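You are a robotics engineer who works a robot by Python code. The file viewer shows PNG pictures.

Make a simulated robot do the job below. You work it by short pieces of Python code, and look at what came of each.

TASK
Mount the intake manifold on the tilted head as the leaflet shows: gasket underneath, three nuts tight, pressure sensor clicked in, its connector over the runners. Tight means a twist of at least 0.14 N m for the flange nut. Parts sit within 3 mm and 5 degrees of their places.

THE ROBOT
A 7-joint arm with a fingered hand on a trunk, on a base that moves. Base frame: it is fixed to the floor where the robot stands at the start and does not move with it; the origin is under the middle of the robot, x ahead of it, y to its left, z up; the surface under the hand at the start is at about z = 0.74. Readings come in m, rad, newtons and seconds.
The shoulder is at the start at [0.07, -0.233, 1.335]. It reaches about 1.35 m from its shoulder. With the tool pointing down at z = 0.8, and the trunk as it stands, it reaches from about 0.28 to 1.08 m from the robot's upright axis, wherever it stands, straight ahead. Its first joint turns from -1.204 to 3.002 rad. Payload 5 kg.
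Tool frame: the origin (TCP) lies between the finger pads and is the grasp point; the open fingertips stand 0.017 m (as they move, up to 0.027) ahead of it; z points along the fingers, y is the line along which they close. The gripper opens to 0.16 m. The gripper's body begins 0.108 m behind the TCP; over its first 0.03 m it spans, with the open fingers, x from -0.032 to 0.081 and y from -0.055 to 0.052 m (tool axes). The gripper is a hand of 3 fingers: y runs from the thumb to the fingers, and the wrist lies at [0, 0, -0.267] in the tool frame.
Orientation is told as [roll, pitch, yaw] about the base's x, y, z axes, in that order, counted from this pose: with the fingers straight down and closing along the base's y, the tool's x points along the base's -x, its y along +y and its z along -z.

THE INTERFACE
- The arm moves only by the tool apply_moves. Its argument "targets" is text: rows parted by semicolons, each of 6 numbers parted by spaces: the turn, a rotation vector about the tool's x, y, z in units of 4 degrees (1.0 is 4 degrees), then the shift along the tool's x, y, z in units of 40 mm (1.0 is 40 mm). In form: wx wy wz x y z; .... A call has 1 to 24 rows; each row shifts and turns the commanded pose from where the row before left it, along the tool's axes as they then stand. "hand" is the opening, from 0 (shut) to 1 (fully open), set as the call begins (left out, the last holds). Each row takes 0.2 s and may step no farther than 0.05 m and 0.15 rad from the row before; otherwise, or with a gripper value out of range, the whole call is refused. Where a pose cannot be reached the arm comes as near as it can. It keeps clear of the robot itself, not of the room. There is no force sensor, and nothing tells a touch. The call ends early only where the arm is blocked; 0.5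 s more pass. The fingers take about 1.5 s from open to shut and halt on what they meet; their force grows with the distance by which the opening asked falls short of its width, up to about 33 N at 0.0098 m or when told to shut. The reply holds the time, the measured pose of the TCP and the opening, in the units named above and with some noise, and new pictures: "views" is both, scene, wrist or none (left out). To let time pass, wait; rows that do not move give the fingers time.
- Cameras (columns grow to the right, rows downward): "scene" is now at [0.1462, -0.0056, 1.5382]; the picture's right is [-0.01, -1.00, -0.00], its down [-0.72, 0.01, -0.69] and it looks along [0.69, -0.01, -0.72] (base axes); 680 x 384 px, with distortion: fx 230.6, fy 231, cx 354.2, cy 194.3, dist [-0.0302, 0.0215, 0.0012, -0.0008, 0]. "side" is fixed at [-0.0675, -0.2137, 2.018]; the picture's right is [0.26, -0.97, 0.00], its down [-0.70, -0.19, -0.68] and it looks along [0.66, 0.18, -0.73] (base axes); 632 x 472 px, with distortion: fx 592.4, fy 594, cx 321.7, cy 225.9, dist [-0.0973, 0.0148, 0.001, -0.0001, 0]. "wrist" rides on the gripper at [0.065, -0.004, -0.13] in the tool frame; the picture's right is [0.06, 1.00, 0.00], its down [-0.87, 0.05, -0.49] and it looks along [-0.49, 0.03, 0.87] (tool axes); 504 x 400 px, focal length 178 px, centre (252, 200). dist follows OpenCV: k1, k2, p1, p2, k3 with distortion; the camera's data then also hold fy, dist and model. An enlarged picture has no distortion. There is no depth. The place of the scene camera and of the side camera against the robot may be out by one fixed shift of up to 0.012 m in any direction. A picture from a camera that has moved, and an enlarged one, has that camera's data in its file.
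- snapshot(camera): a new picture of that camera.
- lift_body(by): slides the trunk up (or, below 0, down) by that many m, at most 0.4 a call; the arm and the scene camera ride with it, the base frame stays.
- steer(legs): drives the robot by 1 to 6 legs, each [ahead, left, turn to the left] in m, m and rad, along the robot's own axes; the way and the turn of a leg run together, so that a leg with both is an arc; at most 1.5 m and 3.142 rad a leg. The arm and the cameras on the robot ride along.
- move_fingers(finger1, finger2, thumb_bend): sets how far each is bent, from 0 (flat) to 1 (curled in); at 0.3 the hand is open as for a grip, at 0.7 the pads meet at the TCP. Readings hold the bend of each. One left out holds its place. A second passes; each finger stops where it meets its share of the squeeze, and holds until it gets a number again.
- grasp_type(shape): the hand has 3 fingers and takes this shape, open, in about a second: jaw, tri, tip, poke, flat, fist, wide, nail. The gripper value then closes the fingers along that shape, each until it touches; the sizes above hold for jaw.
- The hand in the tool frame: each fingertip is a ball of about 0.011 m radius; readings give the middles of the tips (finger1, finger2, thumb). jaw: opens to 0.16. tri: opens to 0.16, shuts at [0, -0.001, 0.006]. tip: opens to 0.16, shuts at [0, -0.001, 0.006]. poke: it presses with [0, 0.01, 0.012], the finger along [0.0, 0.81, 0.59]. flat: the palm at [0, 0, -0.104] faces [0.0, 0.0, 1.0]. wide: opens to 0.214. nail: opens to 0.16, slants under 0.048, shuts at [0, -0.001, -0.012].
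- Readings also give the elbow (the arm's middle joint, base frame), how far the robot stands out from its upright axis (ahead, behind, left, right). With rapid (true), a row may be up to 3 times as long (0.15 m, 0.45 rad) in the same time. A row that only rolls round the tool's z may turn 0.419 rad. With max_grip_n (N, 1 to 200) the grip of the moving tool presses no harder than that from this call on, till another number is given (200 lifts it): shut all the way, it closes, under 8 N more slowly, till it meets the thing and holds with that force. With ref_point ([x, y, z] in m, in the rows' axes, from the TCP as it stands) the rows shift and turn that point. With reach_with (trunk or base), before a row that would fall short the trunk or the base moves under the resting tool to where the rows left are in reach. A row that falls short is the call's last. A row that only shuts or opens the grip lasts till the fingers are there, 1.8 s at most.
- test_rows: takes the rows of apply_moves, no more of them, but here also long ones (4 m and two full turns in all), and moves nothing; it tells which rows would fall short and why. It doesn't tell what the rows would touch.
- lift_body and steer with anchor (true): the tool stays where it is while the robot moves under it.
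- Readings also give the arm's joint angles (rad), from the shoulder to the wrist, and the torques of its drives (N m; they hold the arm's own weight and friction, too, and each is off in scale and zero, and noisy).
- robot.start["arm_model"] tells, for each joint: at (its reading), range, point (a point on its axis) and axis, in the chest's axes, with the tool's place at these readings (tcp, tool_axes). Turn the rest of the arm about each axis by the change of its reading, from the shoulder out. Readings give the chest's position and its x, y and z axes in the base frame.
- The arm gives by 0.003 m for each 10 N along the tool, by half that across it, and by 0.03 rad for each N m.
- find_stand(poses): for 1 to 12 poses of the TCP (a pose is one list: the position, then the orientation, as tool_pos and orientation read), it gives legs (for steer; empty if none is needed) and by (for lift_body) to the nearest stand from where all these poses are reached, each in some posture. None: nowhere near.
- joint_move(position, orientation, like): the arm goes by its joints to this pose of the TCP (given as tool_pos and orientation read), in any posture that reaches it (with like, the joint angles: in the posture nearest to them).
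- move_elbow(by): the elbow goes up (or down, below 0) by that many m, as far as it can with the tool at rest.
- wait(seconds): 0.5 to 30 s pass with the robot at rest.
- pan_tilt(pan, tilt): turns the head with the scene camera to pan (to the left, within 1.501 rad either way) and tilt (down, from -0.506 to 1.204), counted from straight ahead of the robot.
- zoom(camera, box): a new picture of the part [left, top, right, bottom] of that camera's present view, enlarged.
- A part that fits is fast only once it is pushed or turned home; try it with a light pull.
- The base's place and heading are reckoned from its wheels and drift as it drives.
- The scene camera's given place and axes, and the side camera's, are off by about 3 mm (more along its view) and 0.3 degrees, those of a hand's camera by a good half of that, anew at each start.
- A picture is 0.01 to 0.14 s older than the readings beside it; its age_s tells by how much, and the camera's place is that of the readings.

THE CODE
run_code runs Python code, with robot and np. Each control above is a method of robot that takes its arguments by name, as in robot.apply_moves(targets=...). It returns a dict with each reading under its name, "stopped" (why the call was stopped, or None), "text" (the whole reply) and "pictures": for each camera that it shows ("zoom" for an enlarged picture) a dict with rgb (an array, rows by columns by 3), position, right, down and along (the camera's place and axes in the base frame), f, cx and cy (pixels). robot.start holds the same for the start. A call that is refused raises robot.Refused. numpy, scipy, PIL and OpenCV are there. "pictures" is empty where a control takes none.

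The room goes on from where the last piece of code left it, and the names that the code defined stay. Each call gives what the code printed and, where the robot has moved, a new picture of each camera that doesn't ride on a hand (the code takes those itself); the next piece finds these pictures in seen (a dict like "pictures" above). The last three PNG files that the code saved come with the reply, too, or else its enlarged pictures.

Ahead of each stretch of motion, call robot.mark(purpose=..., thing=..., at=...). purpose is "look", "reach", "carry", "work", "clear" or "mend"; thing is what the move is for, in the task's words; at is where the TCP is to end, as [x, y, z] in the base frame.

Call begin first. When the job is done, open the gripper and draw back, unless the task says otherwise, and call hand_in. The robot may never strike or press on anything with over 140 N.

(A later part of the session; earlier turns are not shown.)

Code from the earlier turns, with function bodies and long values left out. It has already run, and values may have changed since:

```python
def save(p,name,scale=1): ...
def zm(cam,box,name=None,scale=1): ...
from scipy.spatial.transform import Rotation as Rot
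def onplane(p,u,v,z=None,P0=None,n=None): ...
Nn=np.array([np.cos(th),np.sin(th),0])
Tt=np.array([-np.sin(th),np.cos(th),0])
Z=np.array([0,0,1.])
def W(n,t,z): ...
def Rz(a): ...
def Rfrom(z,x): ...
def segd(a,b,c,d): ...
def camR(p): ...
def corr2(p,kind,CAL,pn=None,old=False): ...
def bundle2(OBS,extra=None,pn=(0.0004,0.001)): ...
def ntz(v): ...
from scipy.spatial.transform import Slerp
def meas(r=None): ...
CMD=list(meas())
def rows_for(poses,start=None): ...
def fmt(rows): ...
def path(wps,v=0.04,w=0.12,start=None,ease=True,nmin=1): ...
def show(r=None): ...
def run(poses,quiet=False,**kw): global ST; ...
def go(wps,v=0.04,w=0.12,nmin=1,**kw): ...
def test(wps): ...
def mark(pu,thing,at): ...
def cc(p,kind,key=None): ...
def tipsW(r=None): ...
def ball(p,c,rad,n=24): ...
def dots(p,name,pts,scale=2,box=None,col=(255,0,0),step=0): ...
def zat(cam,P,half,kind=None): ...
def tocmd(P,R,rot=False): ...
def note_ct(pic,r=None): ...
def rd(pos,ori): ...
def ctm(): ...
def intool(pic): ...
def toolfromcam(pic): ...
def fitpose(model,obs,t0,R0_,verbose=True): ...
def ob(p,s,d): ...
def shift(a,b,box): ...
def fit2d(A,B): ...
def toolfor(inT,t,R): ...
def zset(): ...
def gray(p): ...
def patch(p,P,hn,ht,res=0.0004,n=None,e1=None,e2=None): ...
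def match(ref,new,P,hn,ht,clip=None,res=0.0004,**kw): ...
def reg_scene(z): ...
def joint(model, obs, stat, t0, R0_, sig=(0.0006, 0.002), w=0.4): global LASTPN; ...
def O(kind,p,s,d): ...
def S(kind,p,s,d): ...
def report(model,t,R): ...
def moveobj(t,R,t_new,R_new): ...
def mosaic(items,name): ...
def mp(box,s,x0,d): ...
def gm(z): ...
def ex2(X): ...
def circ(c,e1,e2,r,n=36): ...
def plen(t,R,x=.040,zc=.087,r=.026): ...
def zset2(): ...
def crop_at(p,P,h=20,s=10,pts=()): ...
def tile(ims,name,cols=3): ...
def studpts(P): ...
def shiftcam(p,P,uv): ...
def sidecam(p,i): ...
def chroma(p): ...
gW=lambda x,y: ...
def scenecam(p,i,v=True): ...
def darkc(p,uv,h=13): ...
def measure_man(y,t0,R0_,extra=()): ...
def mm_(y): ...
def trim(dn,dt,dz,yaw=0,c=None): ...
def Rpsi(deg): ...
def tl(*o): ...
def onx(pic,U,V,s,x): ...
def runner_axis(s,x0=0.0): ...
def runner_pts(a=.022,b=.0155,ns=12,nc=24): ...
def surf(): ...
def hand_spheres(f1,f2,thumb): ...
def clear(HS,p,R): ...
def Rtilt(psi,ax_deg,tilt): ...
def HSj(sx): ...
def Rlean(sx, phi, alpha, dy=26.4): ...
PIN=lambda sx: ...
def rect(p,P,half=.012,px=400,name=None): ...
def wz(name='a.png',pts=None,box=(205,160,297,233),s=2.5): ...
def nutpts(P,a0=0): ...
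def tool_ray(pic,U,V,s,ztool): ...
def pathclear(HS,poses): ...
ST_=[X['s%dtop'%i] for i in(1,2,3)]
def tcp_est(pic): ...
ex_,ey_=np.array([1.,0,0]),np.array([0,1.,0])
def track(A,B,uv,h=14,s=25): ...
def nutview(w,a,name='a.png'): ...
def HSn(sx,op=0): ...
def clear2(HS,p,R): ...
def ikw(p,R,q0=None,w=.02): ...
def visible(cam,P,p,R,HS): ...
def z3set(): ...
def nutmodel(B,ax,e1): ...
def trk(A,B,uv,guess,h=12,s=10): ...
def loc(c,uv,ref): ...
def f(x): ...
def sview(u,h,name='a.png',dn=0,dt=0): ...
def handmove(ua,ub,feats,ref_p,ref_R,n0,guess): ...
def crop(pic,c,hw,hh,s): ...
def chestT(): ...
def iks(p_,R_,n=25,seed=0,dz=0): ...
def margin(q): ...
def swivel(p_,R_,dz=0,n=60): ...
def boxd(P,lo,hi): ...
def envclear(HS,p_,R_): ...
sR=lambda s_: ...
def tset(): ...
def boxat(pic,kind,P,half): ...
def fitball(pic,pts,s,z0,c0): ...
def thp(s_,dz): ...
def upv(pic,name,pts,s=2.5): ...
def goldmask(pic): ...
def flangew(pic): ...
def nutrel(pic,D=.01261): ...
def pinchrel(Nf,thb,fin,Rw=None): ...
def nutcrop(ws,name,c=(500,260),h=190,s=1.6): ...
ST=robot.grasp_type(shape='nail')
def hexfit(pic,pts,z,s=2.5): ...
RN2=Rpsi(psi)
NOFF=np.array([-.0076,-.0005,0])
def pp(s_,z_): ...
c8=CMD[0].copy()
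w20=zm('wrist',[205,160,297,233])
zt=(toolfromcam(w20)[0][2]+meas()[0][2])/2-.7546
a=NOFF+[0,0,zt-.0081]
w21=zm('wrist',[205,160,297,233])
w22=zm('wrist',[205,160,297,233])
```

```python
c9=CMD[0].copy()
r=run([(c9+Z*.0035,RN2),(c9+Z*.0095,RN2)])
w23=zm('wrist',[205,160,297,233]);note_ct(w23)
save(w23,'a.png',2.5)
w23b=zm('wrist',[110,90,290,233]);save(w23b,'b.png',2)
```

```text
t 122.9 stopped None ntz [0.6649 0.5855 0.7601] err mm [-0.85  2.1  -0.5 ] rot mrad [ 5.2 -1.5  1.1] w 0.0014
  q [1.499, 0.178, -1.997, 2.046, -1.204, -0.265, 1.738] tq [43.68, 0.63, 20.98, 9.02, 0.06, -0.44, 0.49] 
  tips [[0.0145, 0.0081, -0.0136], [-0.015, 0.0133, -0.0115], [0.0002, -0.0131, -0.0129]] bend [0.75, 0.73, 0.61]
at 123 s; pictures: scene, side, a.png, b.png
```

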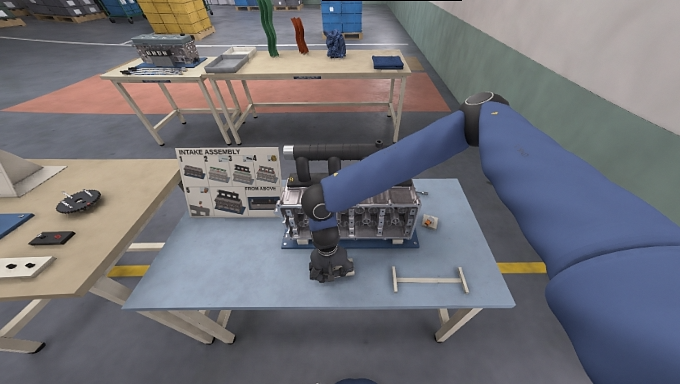

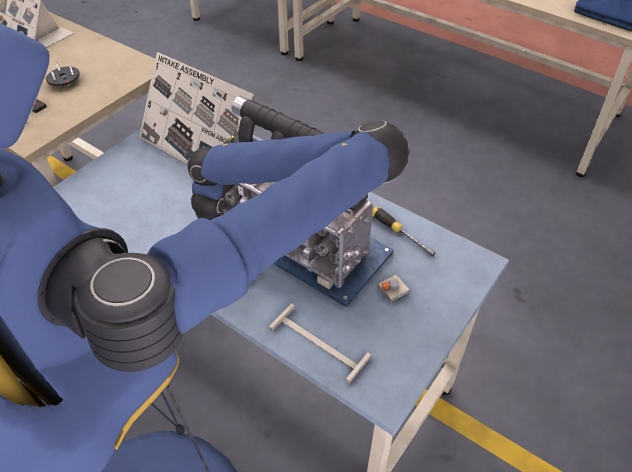

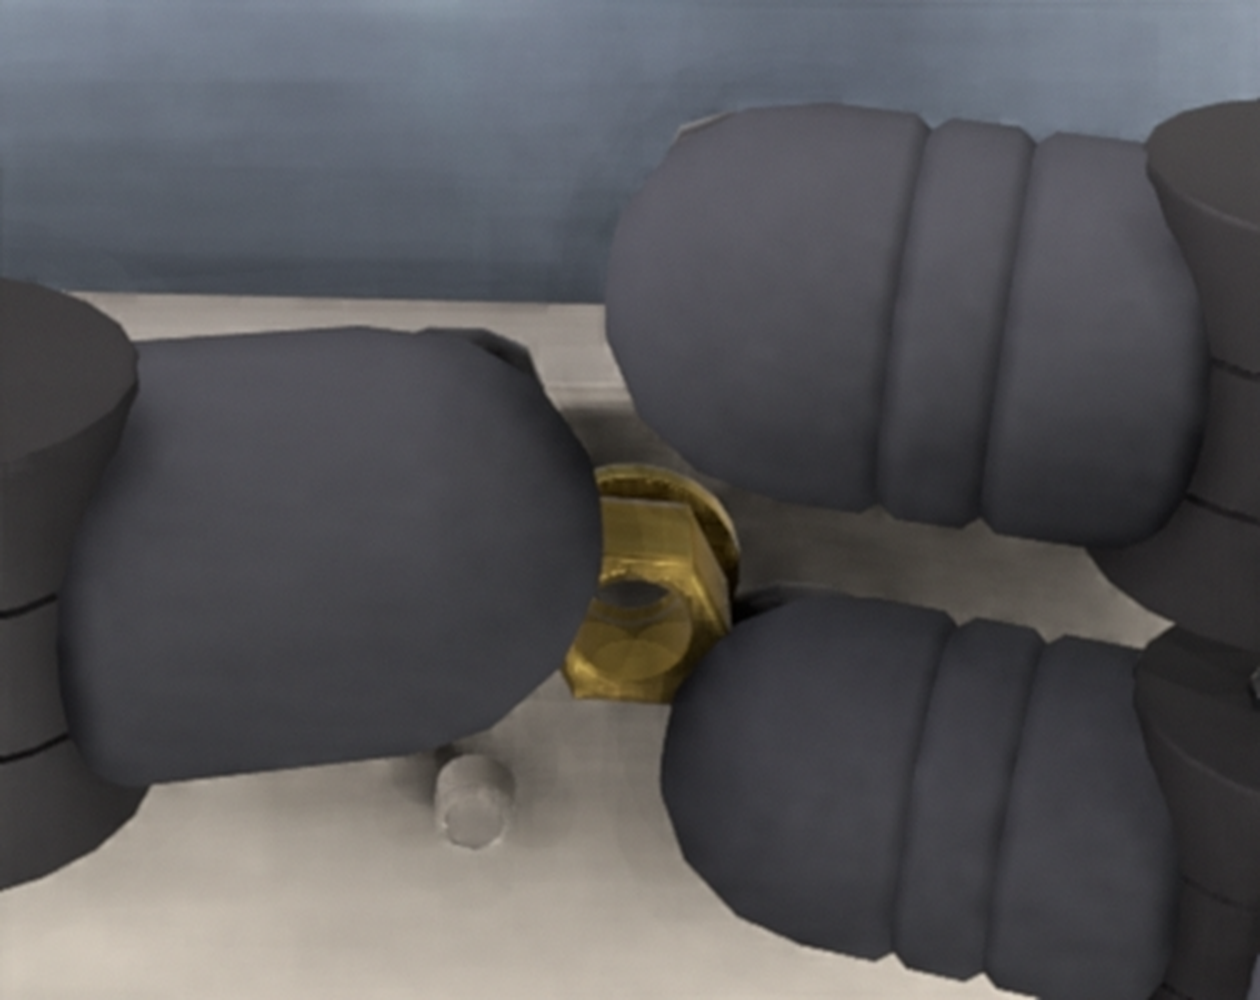

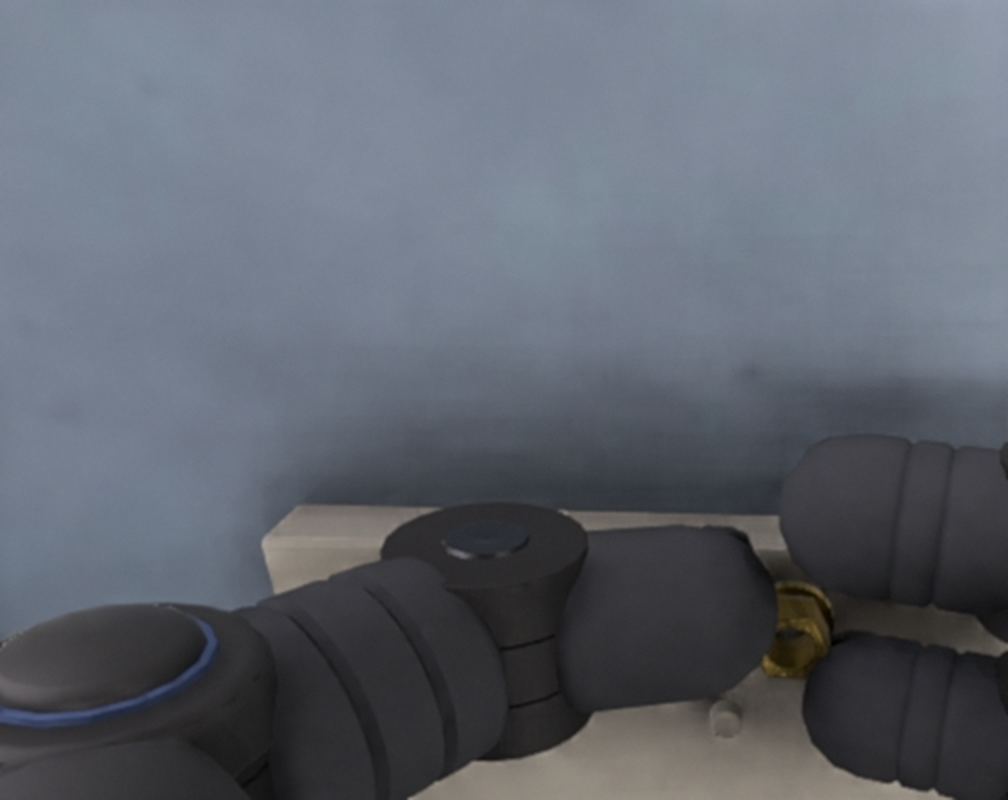

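```python
ZT=.754
cw=cc(w23b,'wrist');pc,Rc=toolfromcam(w23b)
COR=onplane(cw,(262+.5)/2-.5,(544+.5)/2-.5,z=ZT);E1=onplane(cw,(760+.5)/2-.5,(552+.5)/2-.5,z=ZT);E2=onplane(cw,(275+.5)/2-.5,(595+.5)/2-.5,z=ZT)
e1=(E1-COR)/np.linalg.norm(E1-COR);e2=np.cross(e1,Z);print(ntz(COR),ntz(e1),ntz((E2-COR)/np.linalg.norm(E2-COR)))
ntool=tool_ray(w23,635,632,2.5,-.0093);print(ntool*1e3)
tgtN=COR+(e1+e2)*.0053
RN3=Rpsi(25.)
d_=(tgtN-(pc+Rc@ntool));d_[2]=0
PN3=CMD[0]+CMD[1]@ntool+d_-RN3@ntool;PN3[2]=c9[2]+.0045
print(ntz(PN3))
s5=Slerp([0,1],Rot.from_matrix([RN2,RN3]))
r=go([((CMD[0]+PN3)/2+Z*.003,s5(.5).as_matrix()),(PN3+Z*.003,RN3)],v=.025)
w24=zm('wrist',[205,150,297,223]);note_ct(w24)
pc,Rc=toolfromcam(w24);nw=pc+Rc@ntool
dots(cc(w24,'wrist'),'a.png',[COR+e1*a for a in np.arange(0,.03,.001)]+[COR+e2*a for a in np.arange(0,.03,.001)]+circ(np.r_[nw[:2],ZT],Nn,Tt,.0063),2.5)
v24=zm('scene',[328,256,376,283]);dots(cc(v24,'scene'),'b.png',[COR+e1*a for a in np.arange(0,.03,.001)]+[COR+e2*a for a in np.arange(0,.03,.001)],2)
```

```text
[0.6798 0.5064 0.754 ] [-0.1442  0.9895  0.    ] [0.9918 0.128  0.    ]
[-8.7141  0.4642 -9.3   ]
[0.6757 0.5064 0.7556]
t 124.3 stopped None ntz [0.6769 0.5071 0.7588] err mm [1.19 0.71 0.2 ] rot mrad [-1.8 -0.8 -2.8] w 0.0014
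  q [1.536, 0.307, -2.058, 2.112, -1.157, -0.281, 1.332] tq [43.02, 3.23, 20.03, 9.99, 0.19, -0.59, 0.31] 
  tips [[0.0145, 0.0081, -0.0136], [-0.015, 0.0133, -0.0115], [0.0002, -0.0131, -0.0129]] bend [0.75, 0.73, 0.61]
at 124 s; pictures: scene, side, a.png, b.png
```

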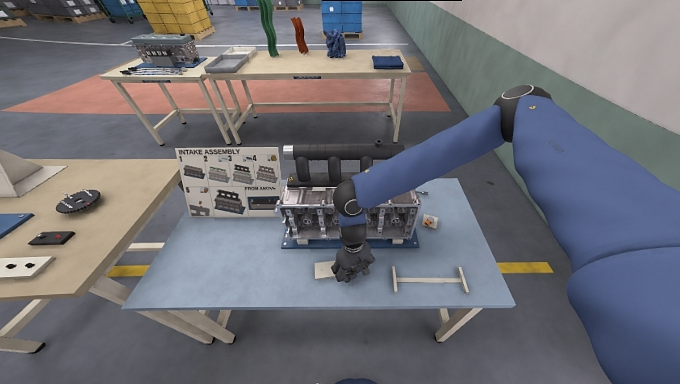

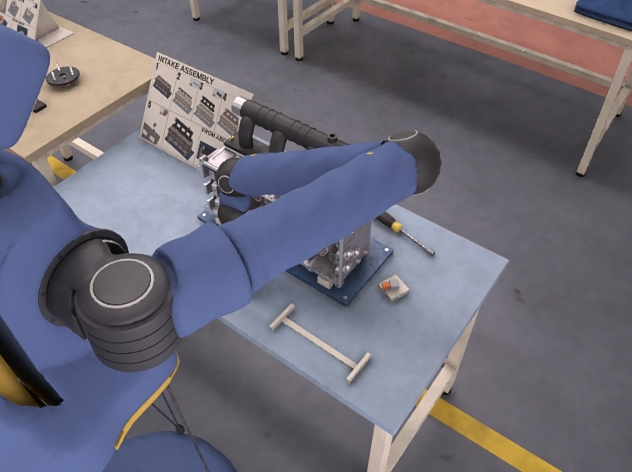

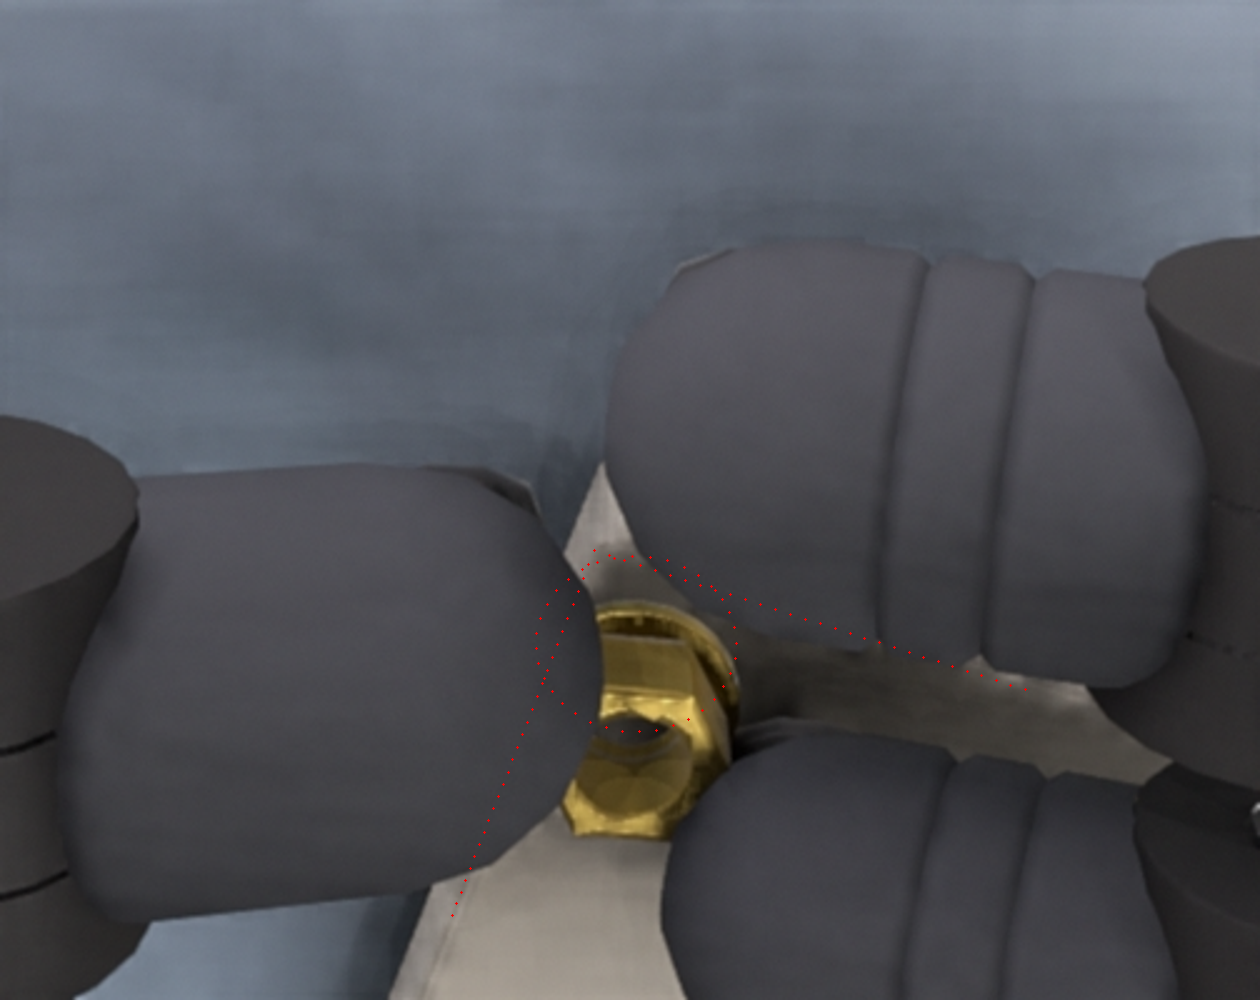

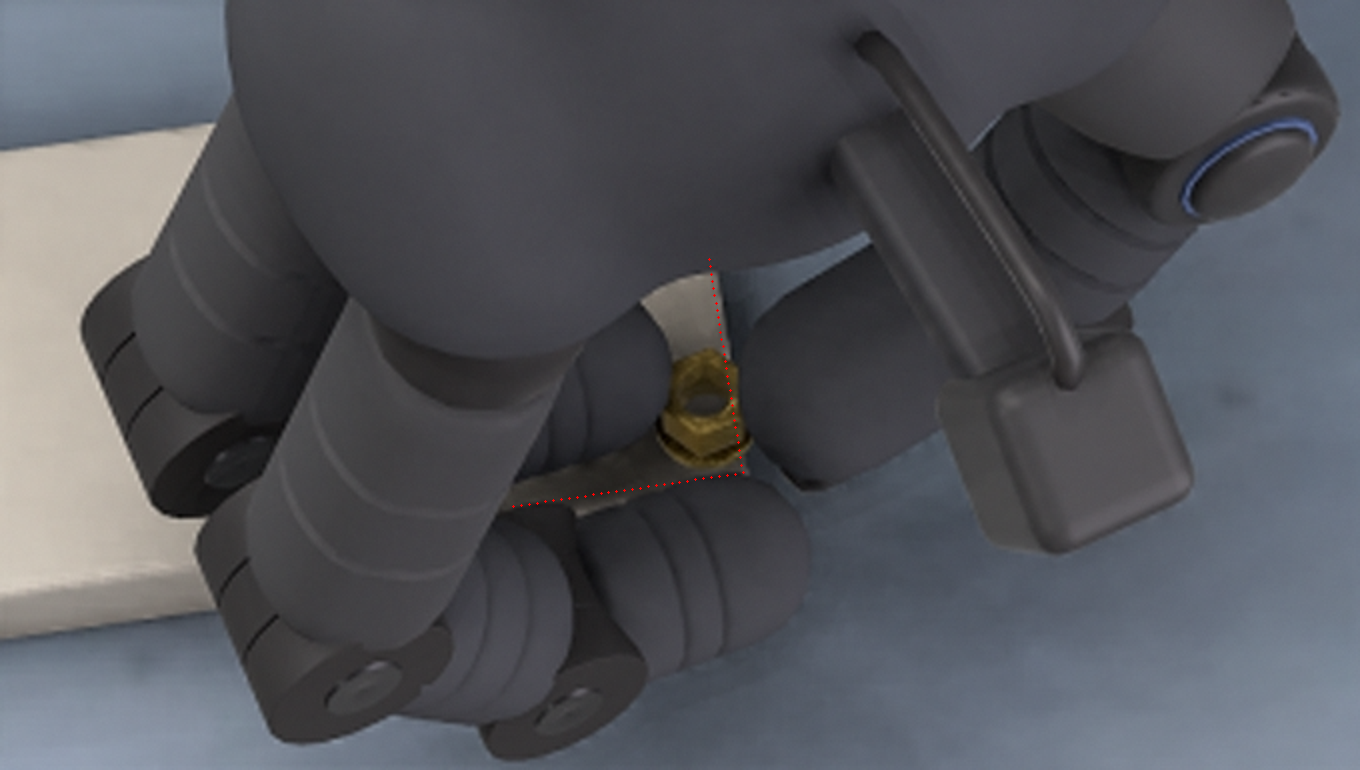

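```python
c10=CMD[0].copy()
r=run([(np.r_[c10[:2],.7555],RN3),(np.r_[c10[:2],.7531],RN3),(np.r_[c10[:2],.7521],RN3)])
w25=zm('wrist',[205,150,297,223]);note_ct(w25)
pc,Rc=toolfromcam(w25);nw=pc+Rc@ntool;print(ntz(pc))
dots(cc(w25,'wrist'),'a.png',[COR+e1*a for a in np.arange(0,.03,.001)]+[COR+e2*a for a in np.arange(0,.03,.001)]+circ(np.r_[nw[:2],ZT],Nn,Tt,.0063),2.5)
v25=zm('scene',[340,264,364,277.5]);save(v25,'b.png',1.5)
```

```text
t 125.2 stopped None ntz [0.6759 0.5074 0.753 ] err mm [0.19 1.08 0.9 ] rot mrad [-0.5 -1.3 -2.8] w 0.0014
  q [1.527, 0.309, -2.061, 2.107, -1.152, -0.29, 1.325] tq [42.37, -1.0, 19.42, 9.3, 0.07, -0.46, 0.35] 
  tips [[0.0145, 0.0081, -0.0136], [-0.015, 0.0133, -0.0115], [-0.0006, -0.0134, -0.0133]] bend [0.75, 0.73, 0.61]
[0.6755 0.5073 0.7528]
at 125 s; pictures: scene, side, a.png, b.png
```

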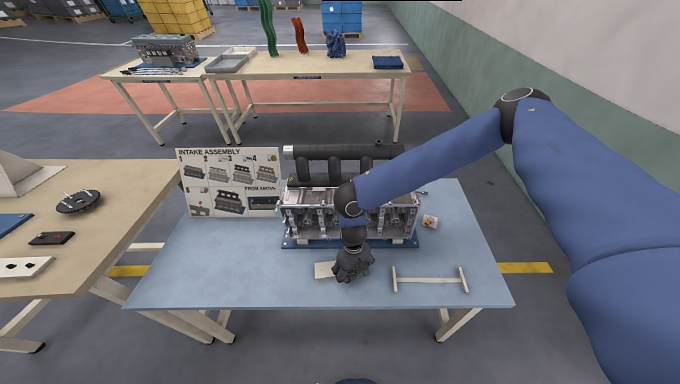

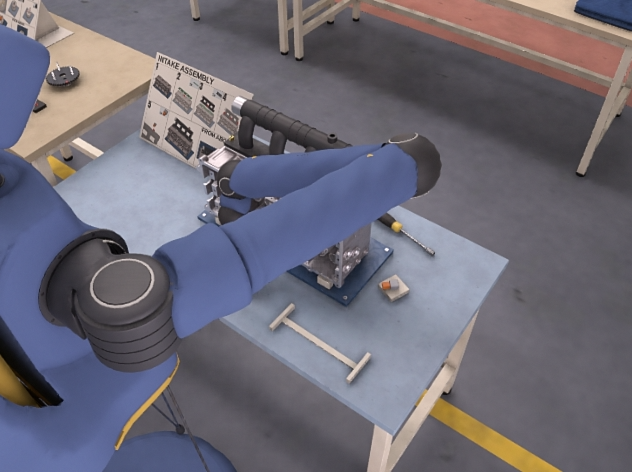

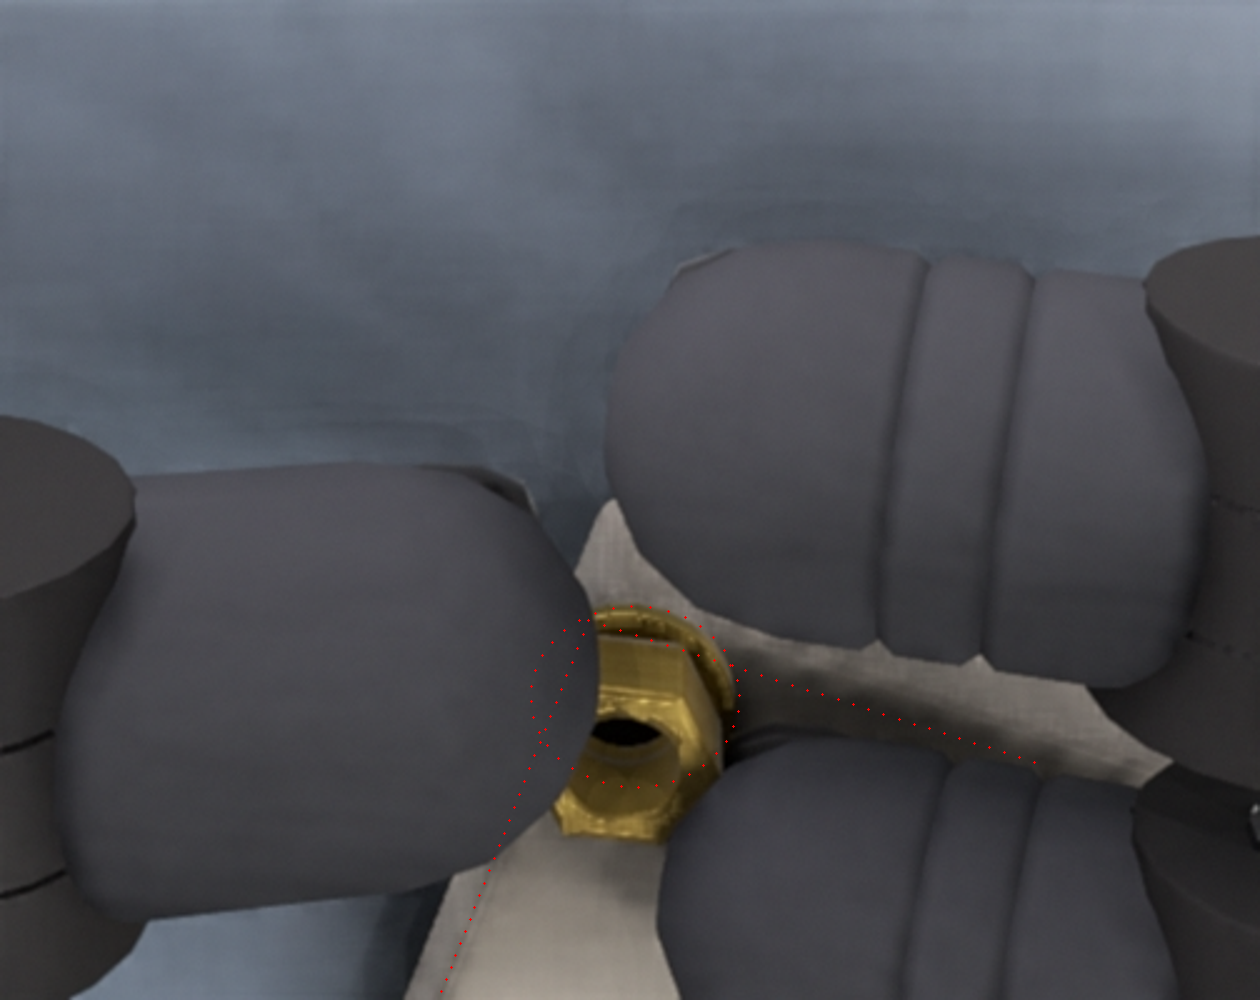

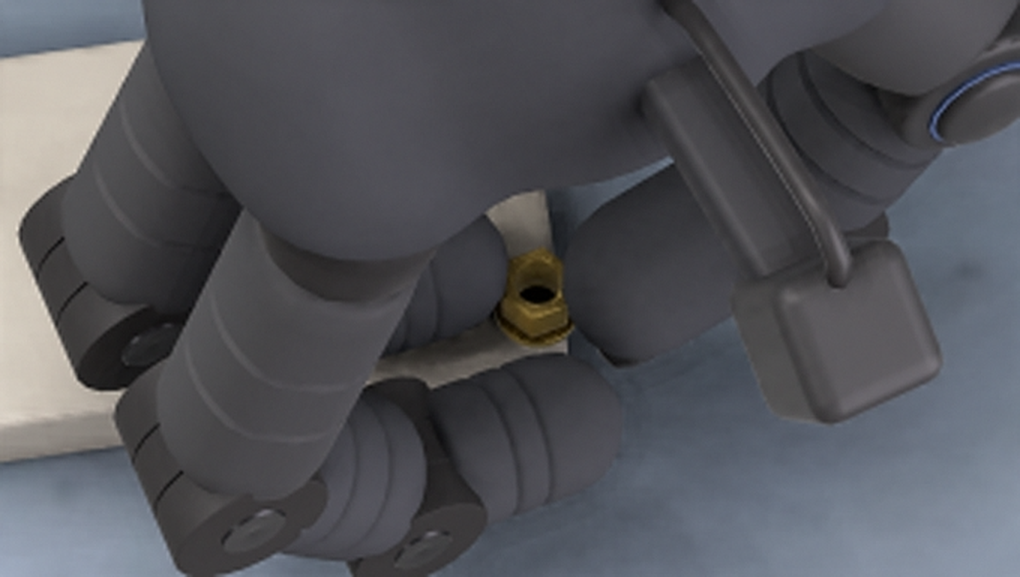

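```python
r=run([(CMD[0]+Z*.0004,RN3)],hand=.085)
w26=zm('wrist',[205,150,297,223]);save(w26,'a.png',2.5)
v26=zm('scene',[340,264,364,277.5]);save(v26,'b.png',1.5)
```

```text
t 126.7 stopped None ntz [0.6759 0.5076 0.7527] err mm [0.25 1.21 0.2 ] rot mrad [-0.5 -1.3 -2.8] w 0.0149
  q [1.527, 0.309, -2.061, 2.107, -1.152, -0.29, 1.325] tq [42.96, 0.21, 20.51, 9.33, 0.11, -0.54, 0.3] 
  tips [[0.0145, 0.0168, -0.0117], [-0.0151, 0.0209, -0.0116], [0.0, -0.0184, -0.0134]] bend [0.72, 0.71, 0.58]
at 127 s; pictures: scene, side, a.png, b.png
```

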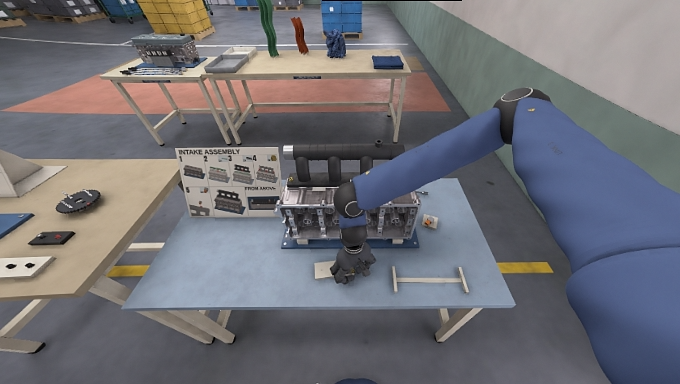

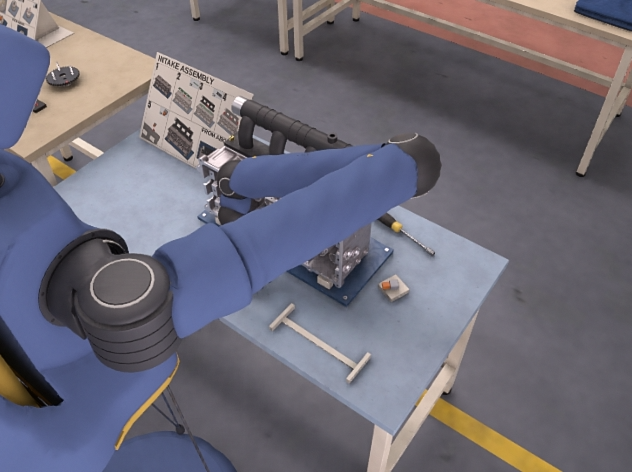

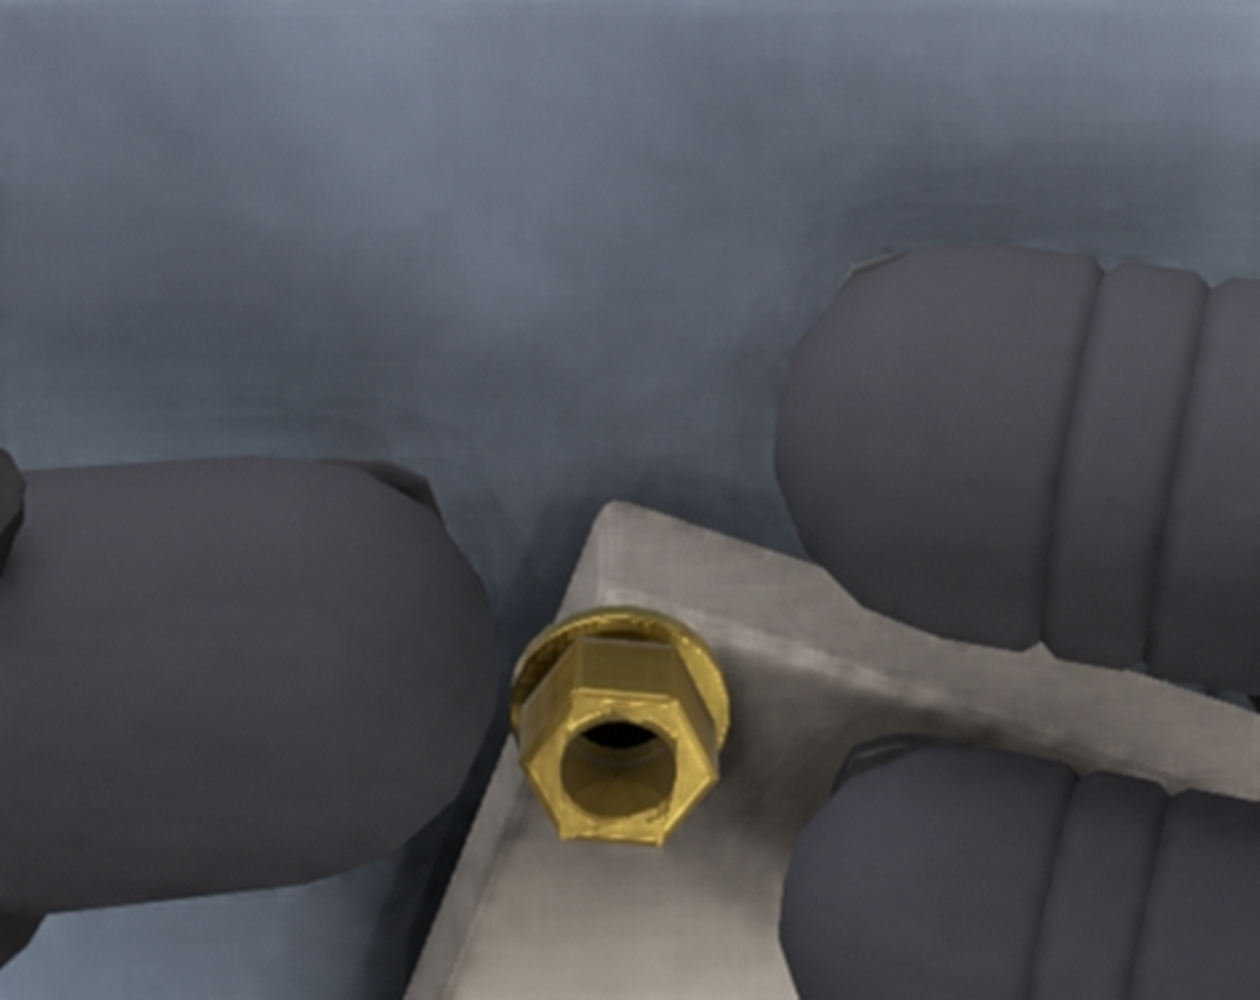

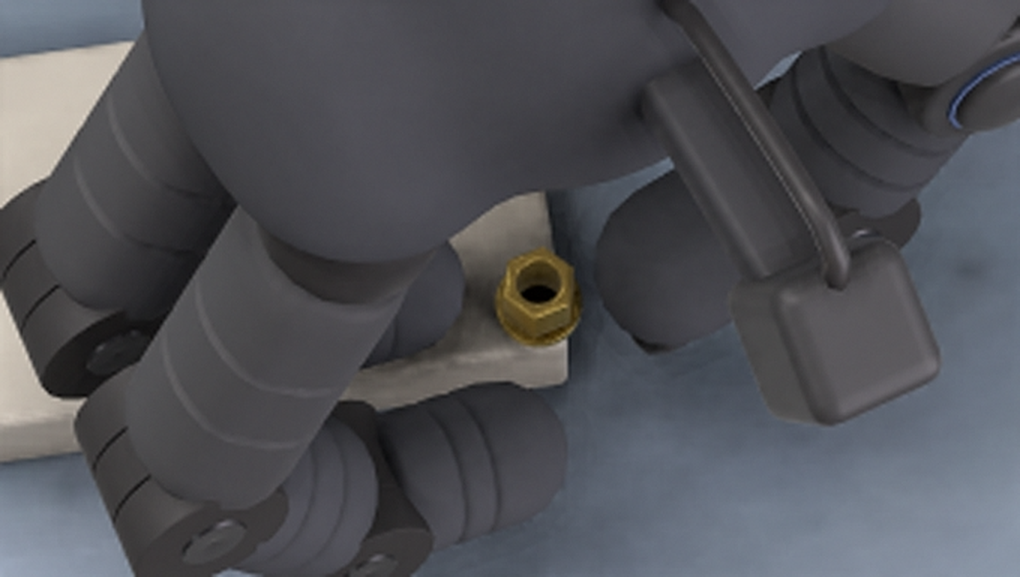

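```python
note_ct(w26)
cW,hx,rr=hexfit(cc(w26,'wrist'),[(572,690),(677,695),(719,772),(661,847),(560,840),(521,760)],.7621);print(ntz(cW),hx,rr)
cS=onplane(cc(v26,'scene'),(540+.5)/1.5-.5,(283+.5)/1.5-.5,z=.7627);print(ntz(cS))
NW=(cW+cS)/2
AL=58;RK=Rlean(1,hx+210,AL,dy=26);RS=Rlean(1,190,AL,dy=26)
MID=np.array([.007,-.0005,.0055])
PK=np.r_[NW[:2],.7546+.0098]-RK@MID
fw=W(np.cos(np.radians(hx+30)),np.sin(np.radians(hx+30)),0)
s6=Slerp([0,1],Rot.from_matrix([RN3,RK]))
wp1=[(CMD[0]+Z*.014,RN3),(np.r_[CMD[0][:2],.81],s6(.3).as_matrix())]
wp2=[(PK-fw*.006+Z*.04,s6(.85).as_matrix()),(PK-fw*.006+Z*.016,RK)]
PS2=ST_[1]+Z*(.0098-.0045)-RS@MID
wp3=[(PK,RK),(PK+Z*.025,RK),(W(.715,.56,.90),Rlean(1,245,AL,dy=26)),(W(.745,.58,1.03),Rlean(1,235,AL,dy=26)),(W(.82,.535,1.05),Rlean(1,203,AL,dy=26)),(PS2+W(-.025,0,.016),RS),(PS2,RS)]
ps=path(wp1+wp2+wp3,v=.045,w=.145);q=np.array(ST['joint angles'])
for p_,R_ in ps:
    q,e=ikw(p_,R_,q);print(ntz(p_),envclear(HSj(1),p_,R_),np.round(q,2),round(e,3))
test(wp1+wp2+wp3)
```

```text
[0.6834 0.5106 0.7621] 23.73307790145185 0.00583968143086836
[0.6836 0.5097 0.7627]
[0.6757 0.5064 0.7717] [187.1  40.8  -0.3] [ 1.55  0.34 -2.05  2.13 -1.14 -0.29  1.31] 0.0
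[0.6757 0.5064 0.7957] [189.9  50.4  23. ] [ 1.56  0.41 -2.03  2.22 -1.09 -0.39  1.29] 0.0
[0.6757 0.5064 0.8092] [198.1  57.   35.9] [ 1.54  0.49 -2.02  2.29 -1.01 -0.51  1.23] 0.0
[0.6762 0.506  0.8109] [206.2  59.9  37. ] [ 1.49  0.58 -2.02  2.33 -0.89 -0.63  1.1 ] 0.0
[0.6778 0.505  0.8118] [214.6  61.2  37.5] [ 1.42  0.68 -2.01  2.35 -0.71 -0.73  0.89] 0.0
[0.6798 0.5037 0.8123] [223.7  61.7  37.8] [ 1.32  0.79 -1.99  2.37 -0.47 -0.78  0.6 ] 0.0
[0.6813 0.5026 0.8126] [234.1  62.3  38. ] [ 1.2   0.88 -1.98  2.37 -0.18 -0.77  0.29] 0.0
[0.6816 0.5024 0.8098] [246.8  62.4  35.2] [ 1.07  0.94 -1.97  2.35  0.09 -0.69  0.01] 0.0
[0.6825 0.5036 0.7831] [266.4  61.8   8.7] [ 0.95  0.94 -1.97  2.29  0.31 -0.56 -0.18] 0.0
[0.6852 0.5073 0.7999] [256.6  58.9  25.5] [ 0.98  0.94 -1.96  2.31  0.28 -0.58 -0.16] 0.0
[0.6911 0.52   0.8342] [233.2  49.9  59.8] [ 1.07  0.95 -1.95  2.34  0.16 -0.57 -0.07] 0.0
[0.7031 0.5433 0.8667] [200.2  33.1  92.3] [ 1.16  0.91 -1.94  2.34  0.03 -0.54  0.04] 0.0
[0.7151 0.5601 0.9005] [169.8  16.5 126.1] [ 1.25  0.89 -1.92  2.35 -0.08 -0.5   0.15] 0.0
[0.7241 0.5674 0.9432] [149.7  11.2 168.8] [ 1.32  0.87 -1.89  2.39 -0.14 -0.58  0.27] 0.0
[0.7321 0.5734 0.9893] [140.3   8.4 214.9] [ 1.41  0.85 -1.87  2.44 -0.23 -0.65  0.44] 0.0
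[0.7407 0.5782 1.0231] [133.4  17.7 248.7] [ 1.49  0.82 -1.85  2.46 -0.31 -0.7   0.6 ] 0.0
[0.7513 0.5804 1.0344] [124.2  25.4 260. ] [ 1.52  0.78 -1.85  2.47 -0.36 -0.81  0.73] 0.0
[0.7652 0.5739 1.0411] [111.9  31.9 266.7] [ 1.58  0.72 -1.87  2.48 -0.46 -0.94  0.93] 0.0
[0.7821 0.5614 1.0461] [ 97.4  36.5 271.7] [ 1.66  0.65 -1.91  2.48 -0.61 -1.04  1.22] 0.0
[0.8013 0.5467 1.0491] [ 79.   39.5 274.7] [ 1.77  0.55 -1.98  2.47 -0.85 -1.1   1.63] 0.001
[0.8226 0.5336 1.0499] [ 61.   40.3 275.5] [ 1.87  0.39 -2.06  2.44 -1.13 -1.1   2.11] 0.001
[0.8501 0.519  1.0431] [ 41.3  33.5 268.7] [ 1.91  0.29 -2.12  2.39 -1.31 -1.07  2.43] 0.0
[0.8808 0.5116 1.0293] [ 17.3  19.7 254.9] [ 1.89  0.26 -2.14  2.31 -1.35 -1.05  2.5 ] 0.0
[0.8961 0.5123 1.0187] [  8.    9.1 244.3] [ 1.87  0.29 -2.14  2.27 -1.27 -1.06  2.39] 0.0
24 every row is in reach
fingertips at the last pose, as now bent (base frame): [[1.01, 0.189, 1.022], [1.022, 0.174, 1.046], [0.999, 0.152, 1.019]]
at 127 s; pictures: scene, side
```

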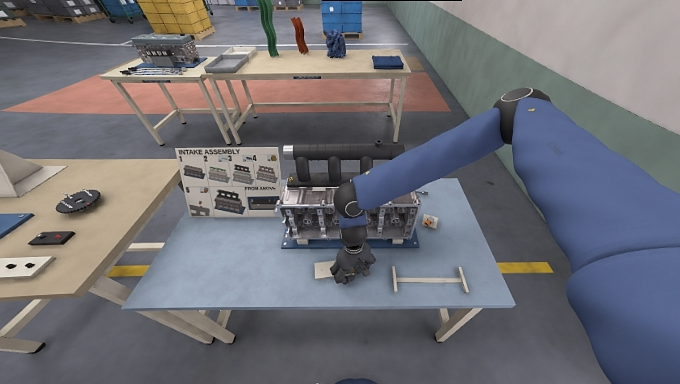

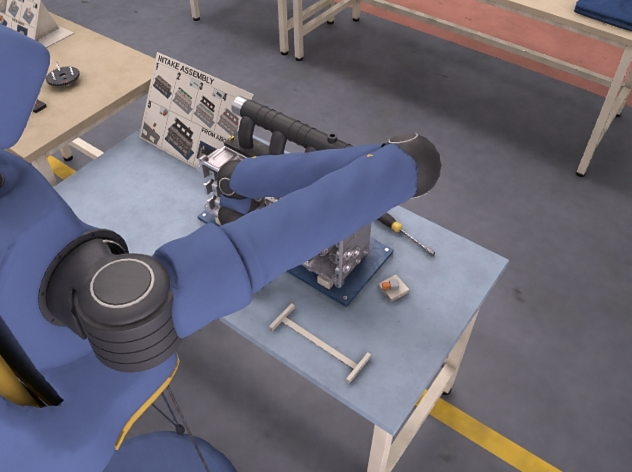

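```python
mark('reach','last flange nut on the tray corner',PK)
r=run([(CMD[0]+Z*.005,RN3)]+path(wp1,v=.025,w=.145,start=[CMD[0]+Z*.005,RN3],ease=False))
ST=robot.grasp_type(shape='jaw')
ps=path(wp2,v=.012,w=.11)
print(len(ps),[round(p_[2],3) for p_,_ in ps])
r=run(ps,hand=.065,max_grip_n=200)
w27=zm('wrist',[205,140,297,213]);note_ct(w27)
upv(w27,'a.png',nutpts(np.r_[NW[:2],.7631]))
P27,N27=nutrel(w27);print(ntz(P27),ntz(toolfromcam(w27)[0]))
pinchrel(N27,ST['fingertips'][2],ST['fingertips'][0])
BS3=[335.,256.,383.,283.];v27=zm('scene',BS3)
def sballs(v,w,name):
    pc,Rc=toolfromcam(w);dots(cc(v,'scene'),name,nutpts(np.r_[NW[:2],.7631])+sum([ball(v,c,rr,32) for c,rr in zip(np.array(ST['fingertips'])@Rc.T+pc,(.0104,.0104,.0116))],[]),2)
sballs(v27,w27,'b.png')
```

```text
t 128.0 stopped None ntz [0.6756 0.5079 0.8115] err mm [-0.08  1.52  1.5 ] rot mrad [-2.   1.6 -3.8] w 0.0139
  q [1.534, 0.487, -2.023, 2.3, -1.002, -0.548, 1.246] tq [40.35, 2.64, 19.84, 10.2, 1.0, -0.97, 0.42] 
  tips [[0.0145, 0.0168, -0.0117], [-0.0144, 0.0177, -0.0127], [0.0, -0.0184, -0.0134]] bend [0.72, 0.72, 0.58]
9 [np.float64(0.811), np.float64(0.812), np.float64(0.812), np.float64(0.813), np.float64(0.813), np.float64(0.813), np.float64(0.808), np.float64(0.795), np.float64(0.789)]
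t 131.2 stopped None ntz [0.6798 0.5027 0.7886] err mm [-1.84  0.3  -0.07] rot mrad [-0.3 -1.  -2.9] w 0.0241
  q [0.932, 0.939, -1.953, 2.302, 0.311, -0.59, -0.204] tq [23.69, 13.86, 16.12, 19.35, 2.28, 0.44, 0.35] 
  tips [[0.0155, 0.0171, 0.0052], [-0.0147, 0.0171, 0.0058], [0.0001, -0.0285, 0.0045]] bend [0.67, 0.67, 0.62]
[0.6836 0.5117 0.7537] [0.6805 0.5035 0.7874]
line len 47.5 heading 137.0 | nut along 28.2 ahead 8.9 | heights over nut top: thumb 11.8 finger 19.4
at 131 s; pictures: scene, side, a.png, b.png
```

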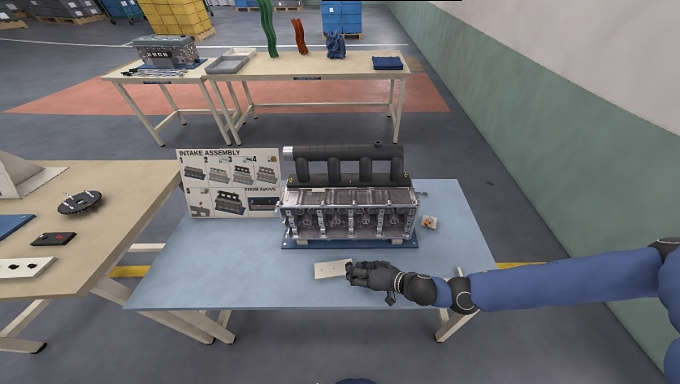

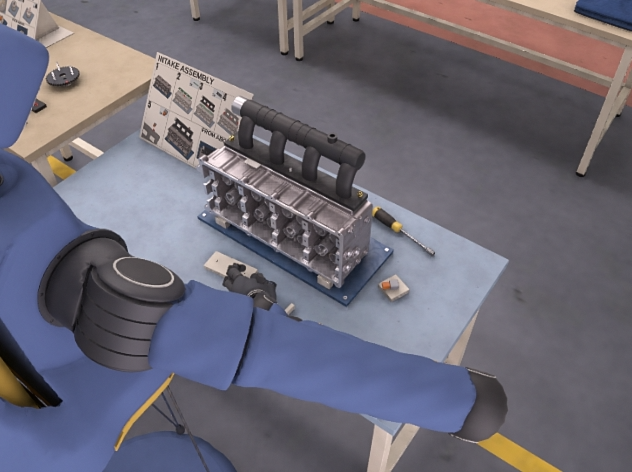

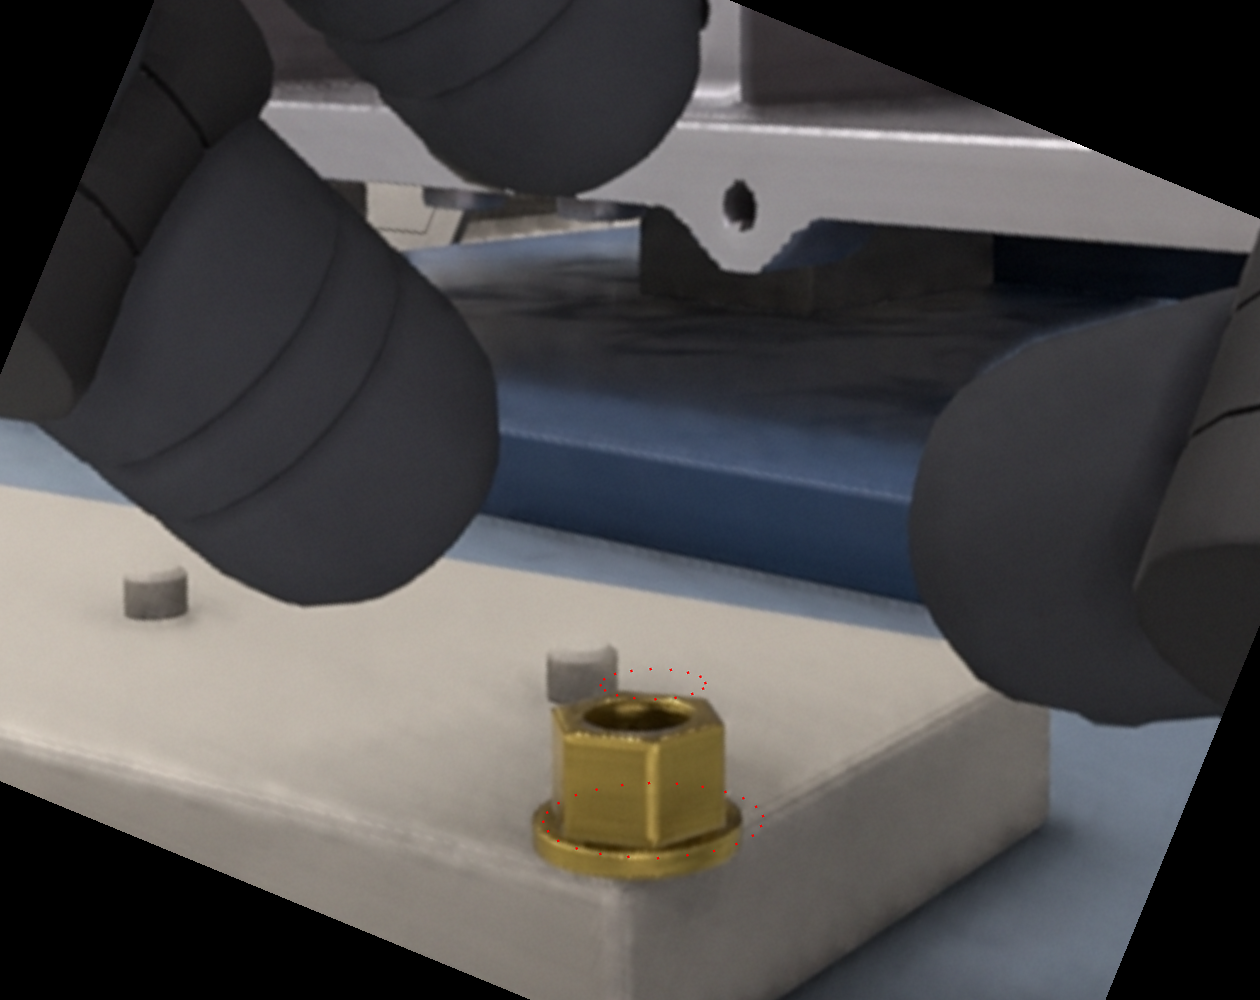

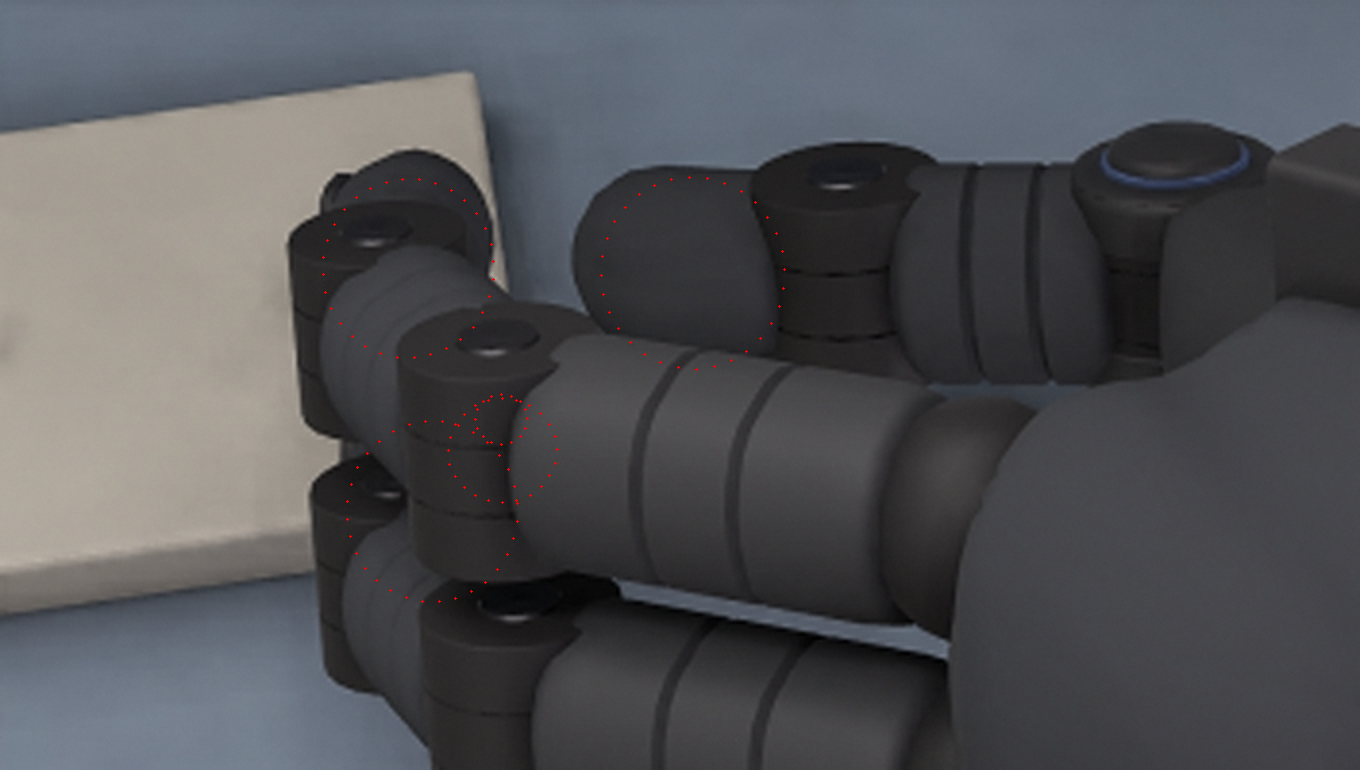

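```python
w27=zm('wrist',[205,140,297,213])
upv(w27,'a.png',[])
P27,N27=nutrel(w27);print(ntz(P27),ntz(toolfromcam(w27)[0]),N27*1e3)
pinchrel(N27,[-.0006,-.0130,.005],[.0148,.0127,.0057])
pc,Rc=toolfromcam(w27)
print('need by wrist',ntz(Rc@(N27-MID)+Z*(.0098-.0007))*1e3,' planned',ntz(PK-CMD[0])*1e3)
```

```text
[0.6839 0.5119 0.7532] [0.6806 0.5037 0.7872] [ 22.1486 -10.2312  25.3038]
line len 30.0 heading 143.1 | nut along 13.8 ahead 7.4 | heights over nut top: thumb 18.9 finger 18.1
need by wrist [  5.0206   5.3526 -16.6392]  planned [  3.5493   4.8376 -16.    ]
at 131 s; pictures: a.png
```

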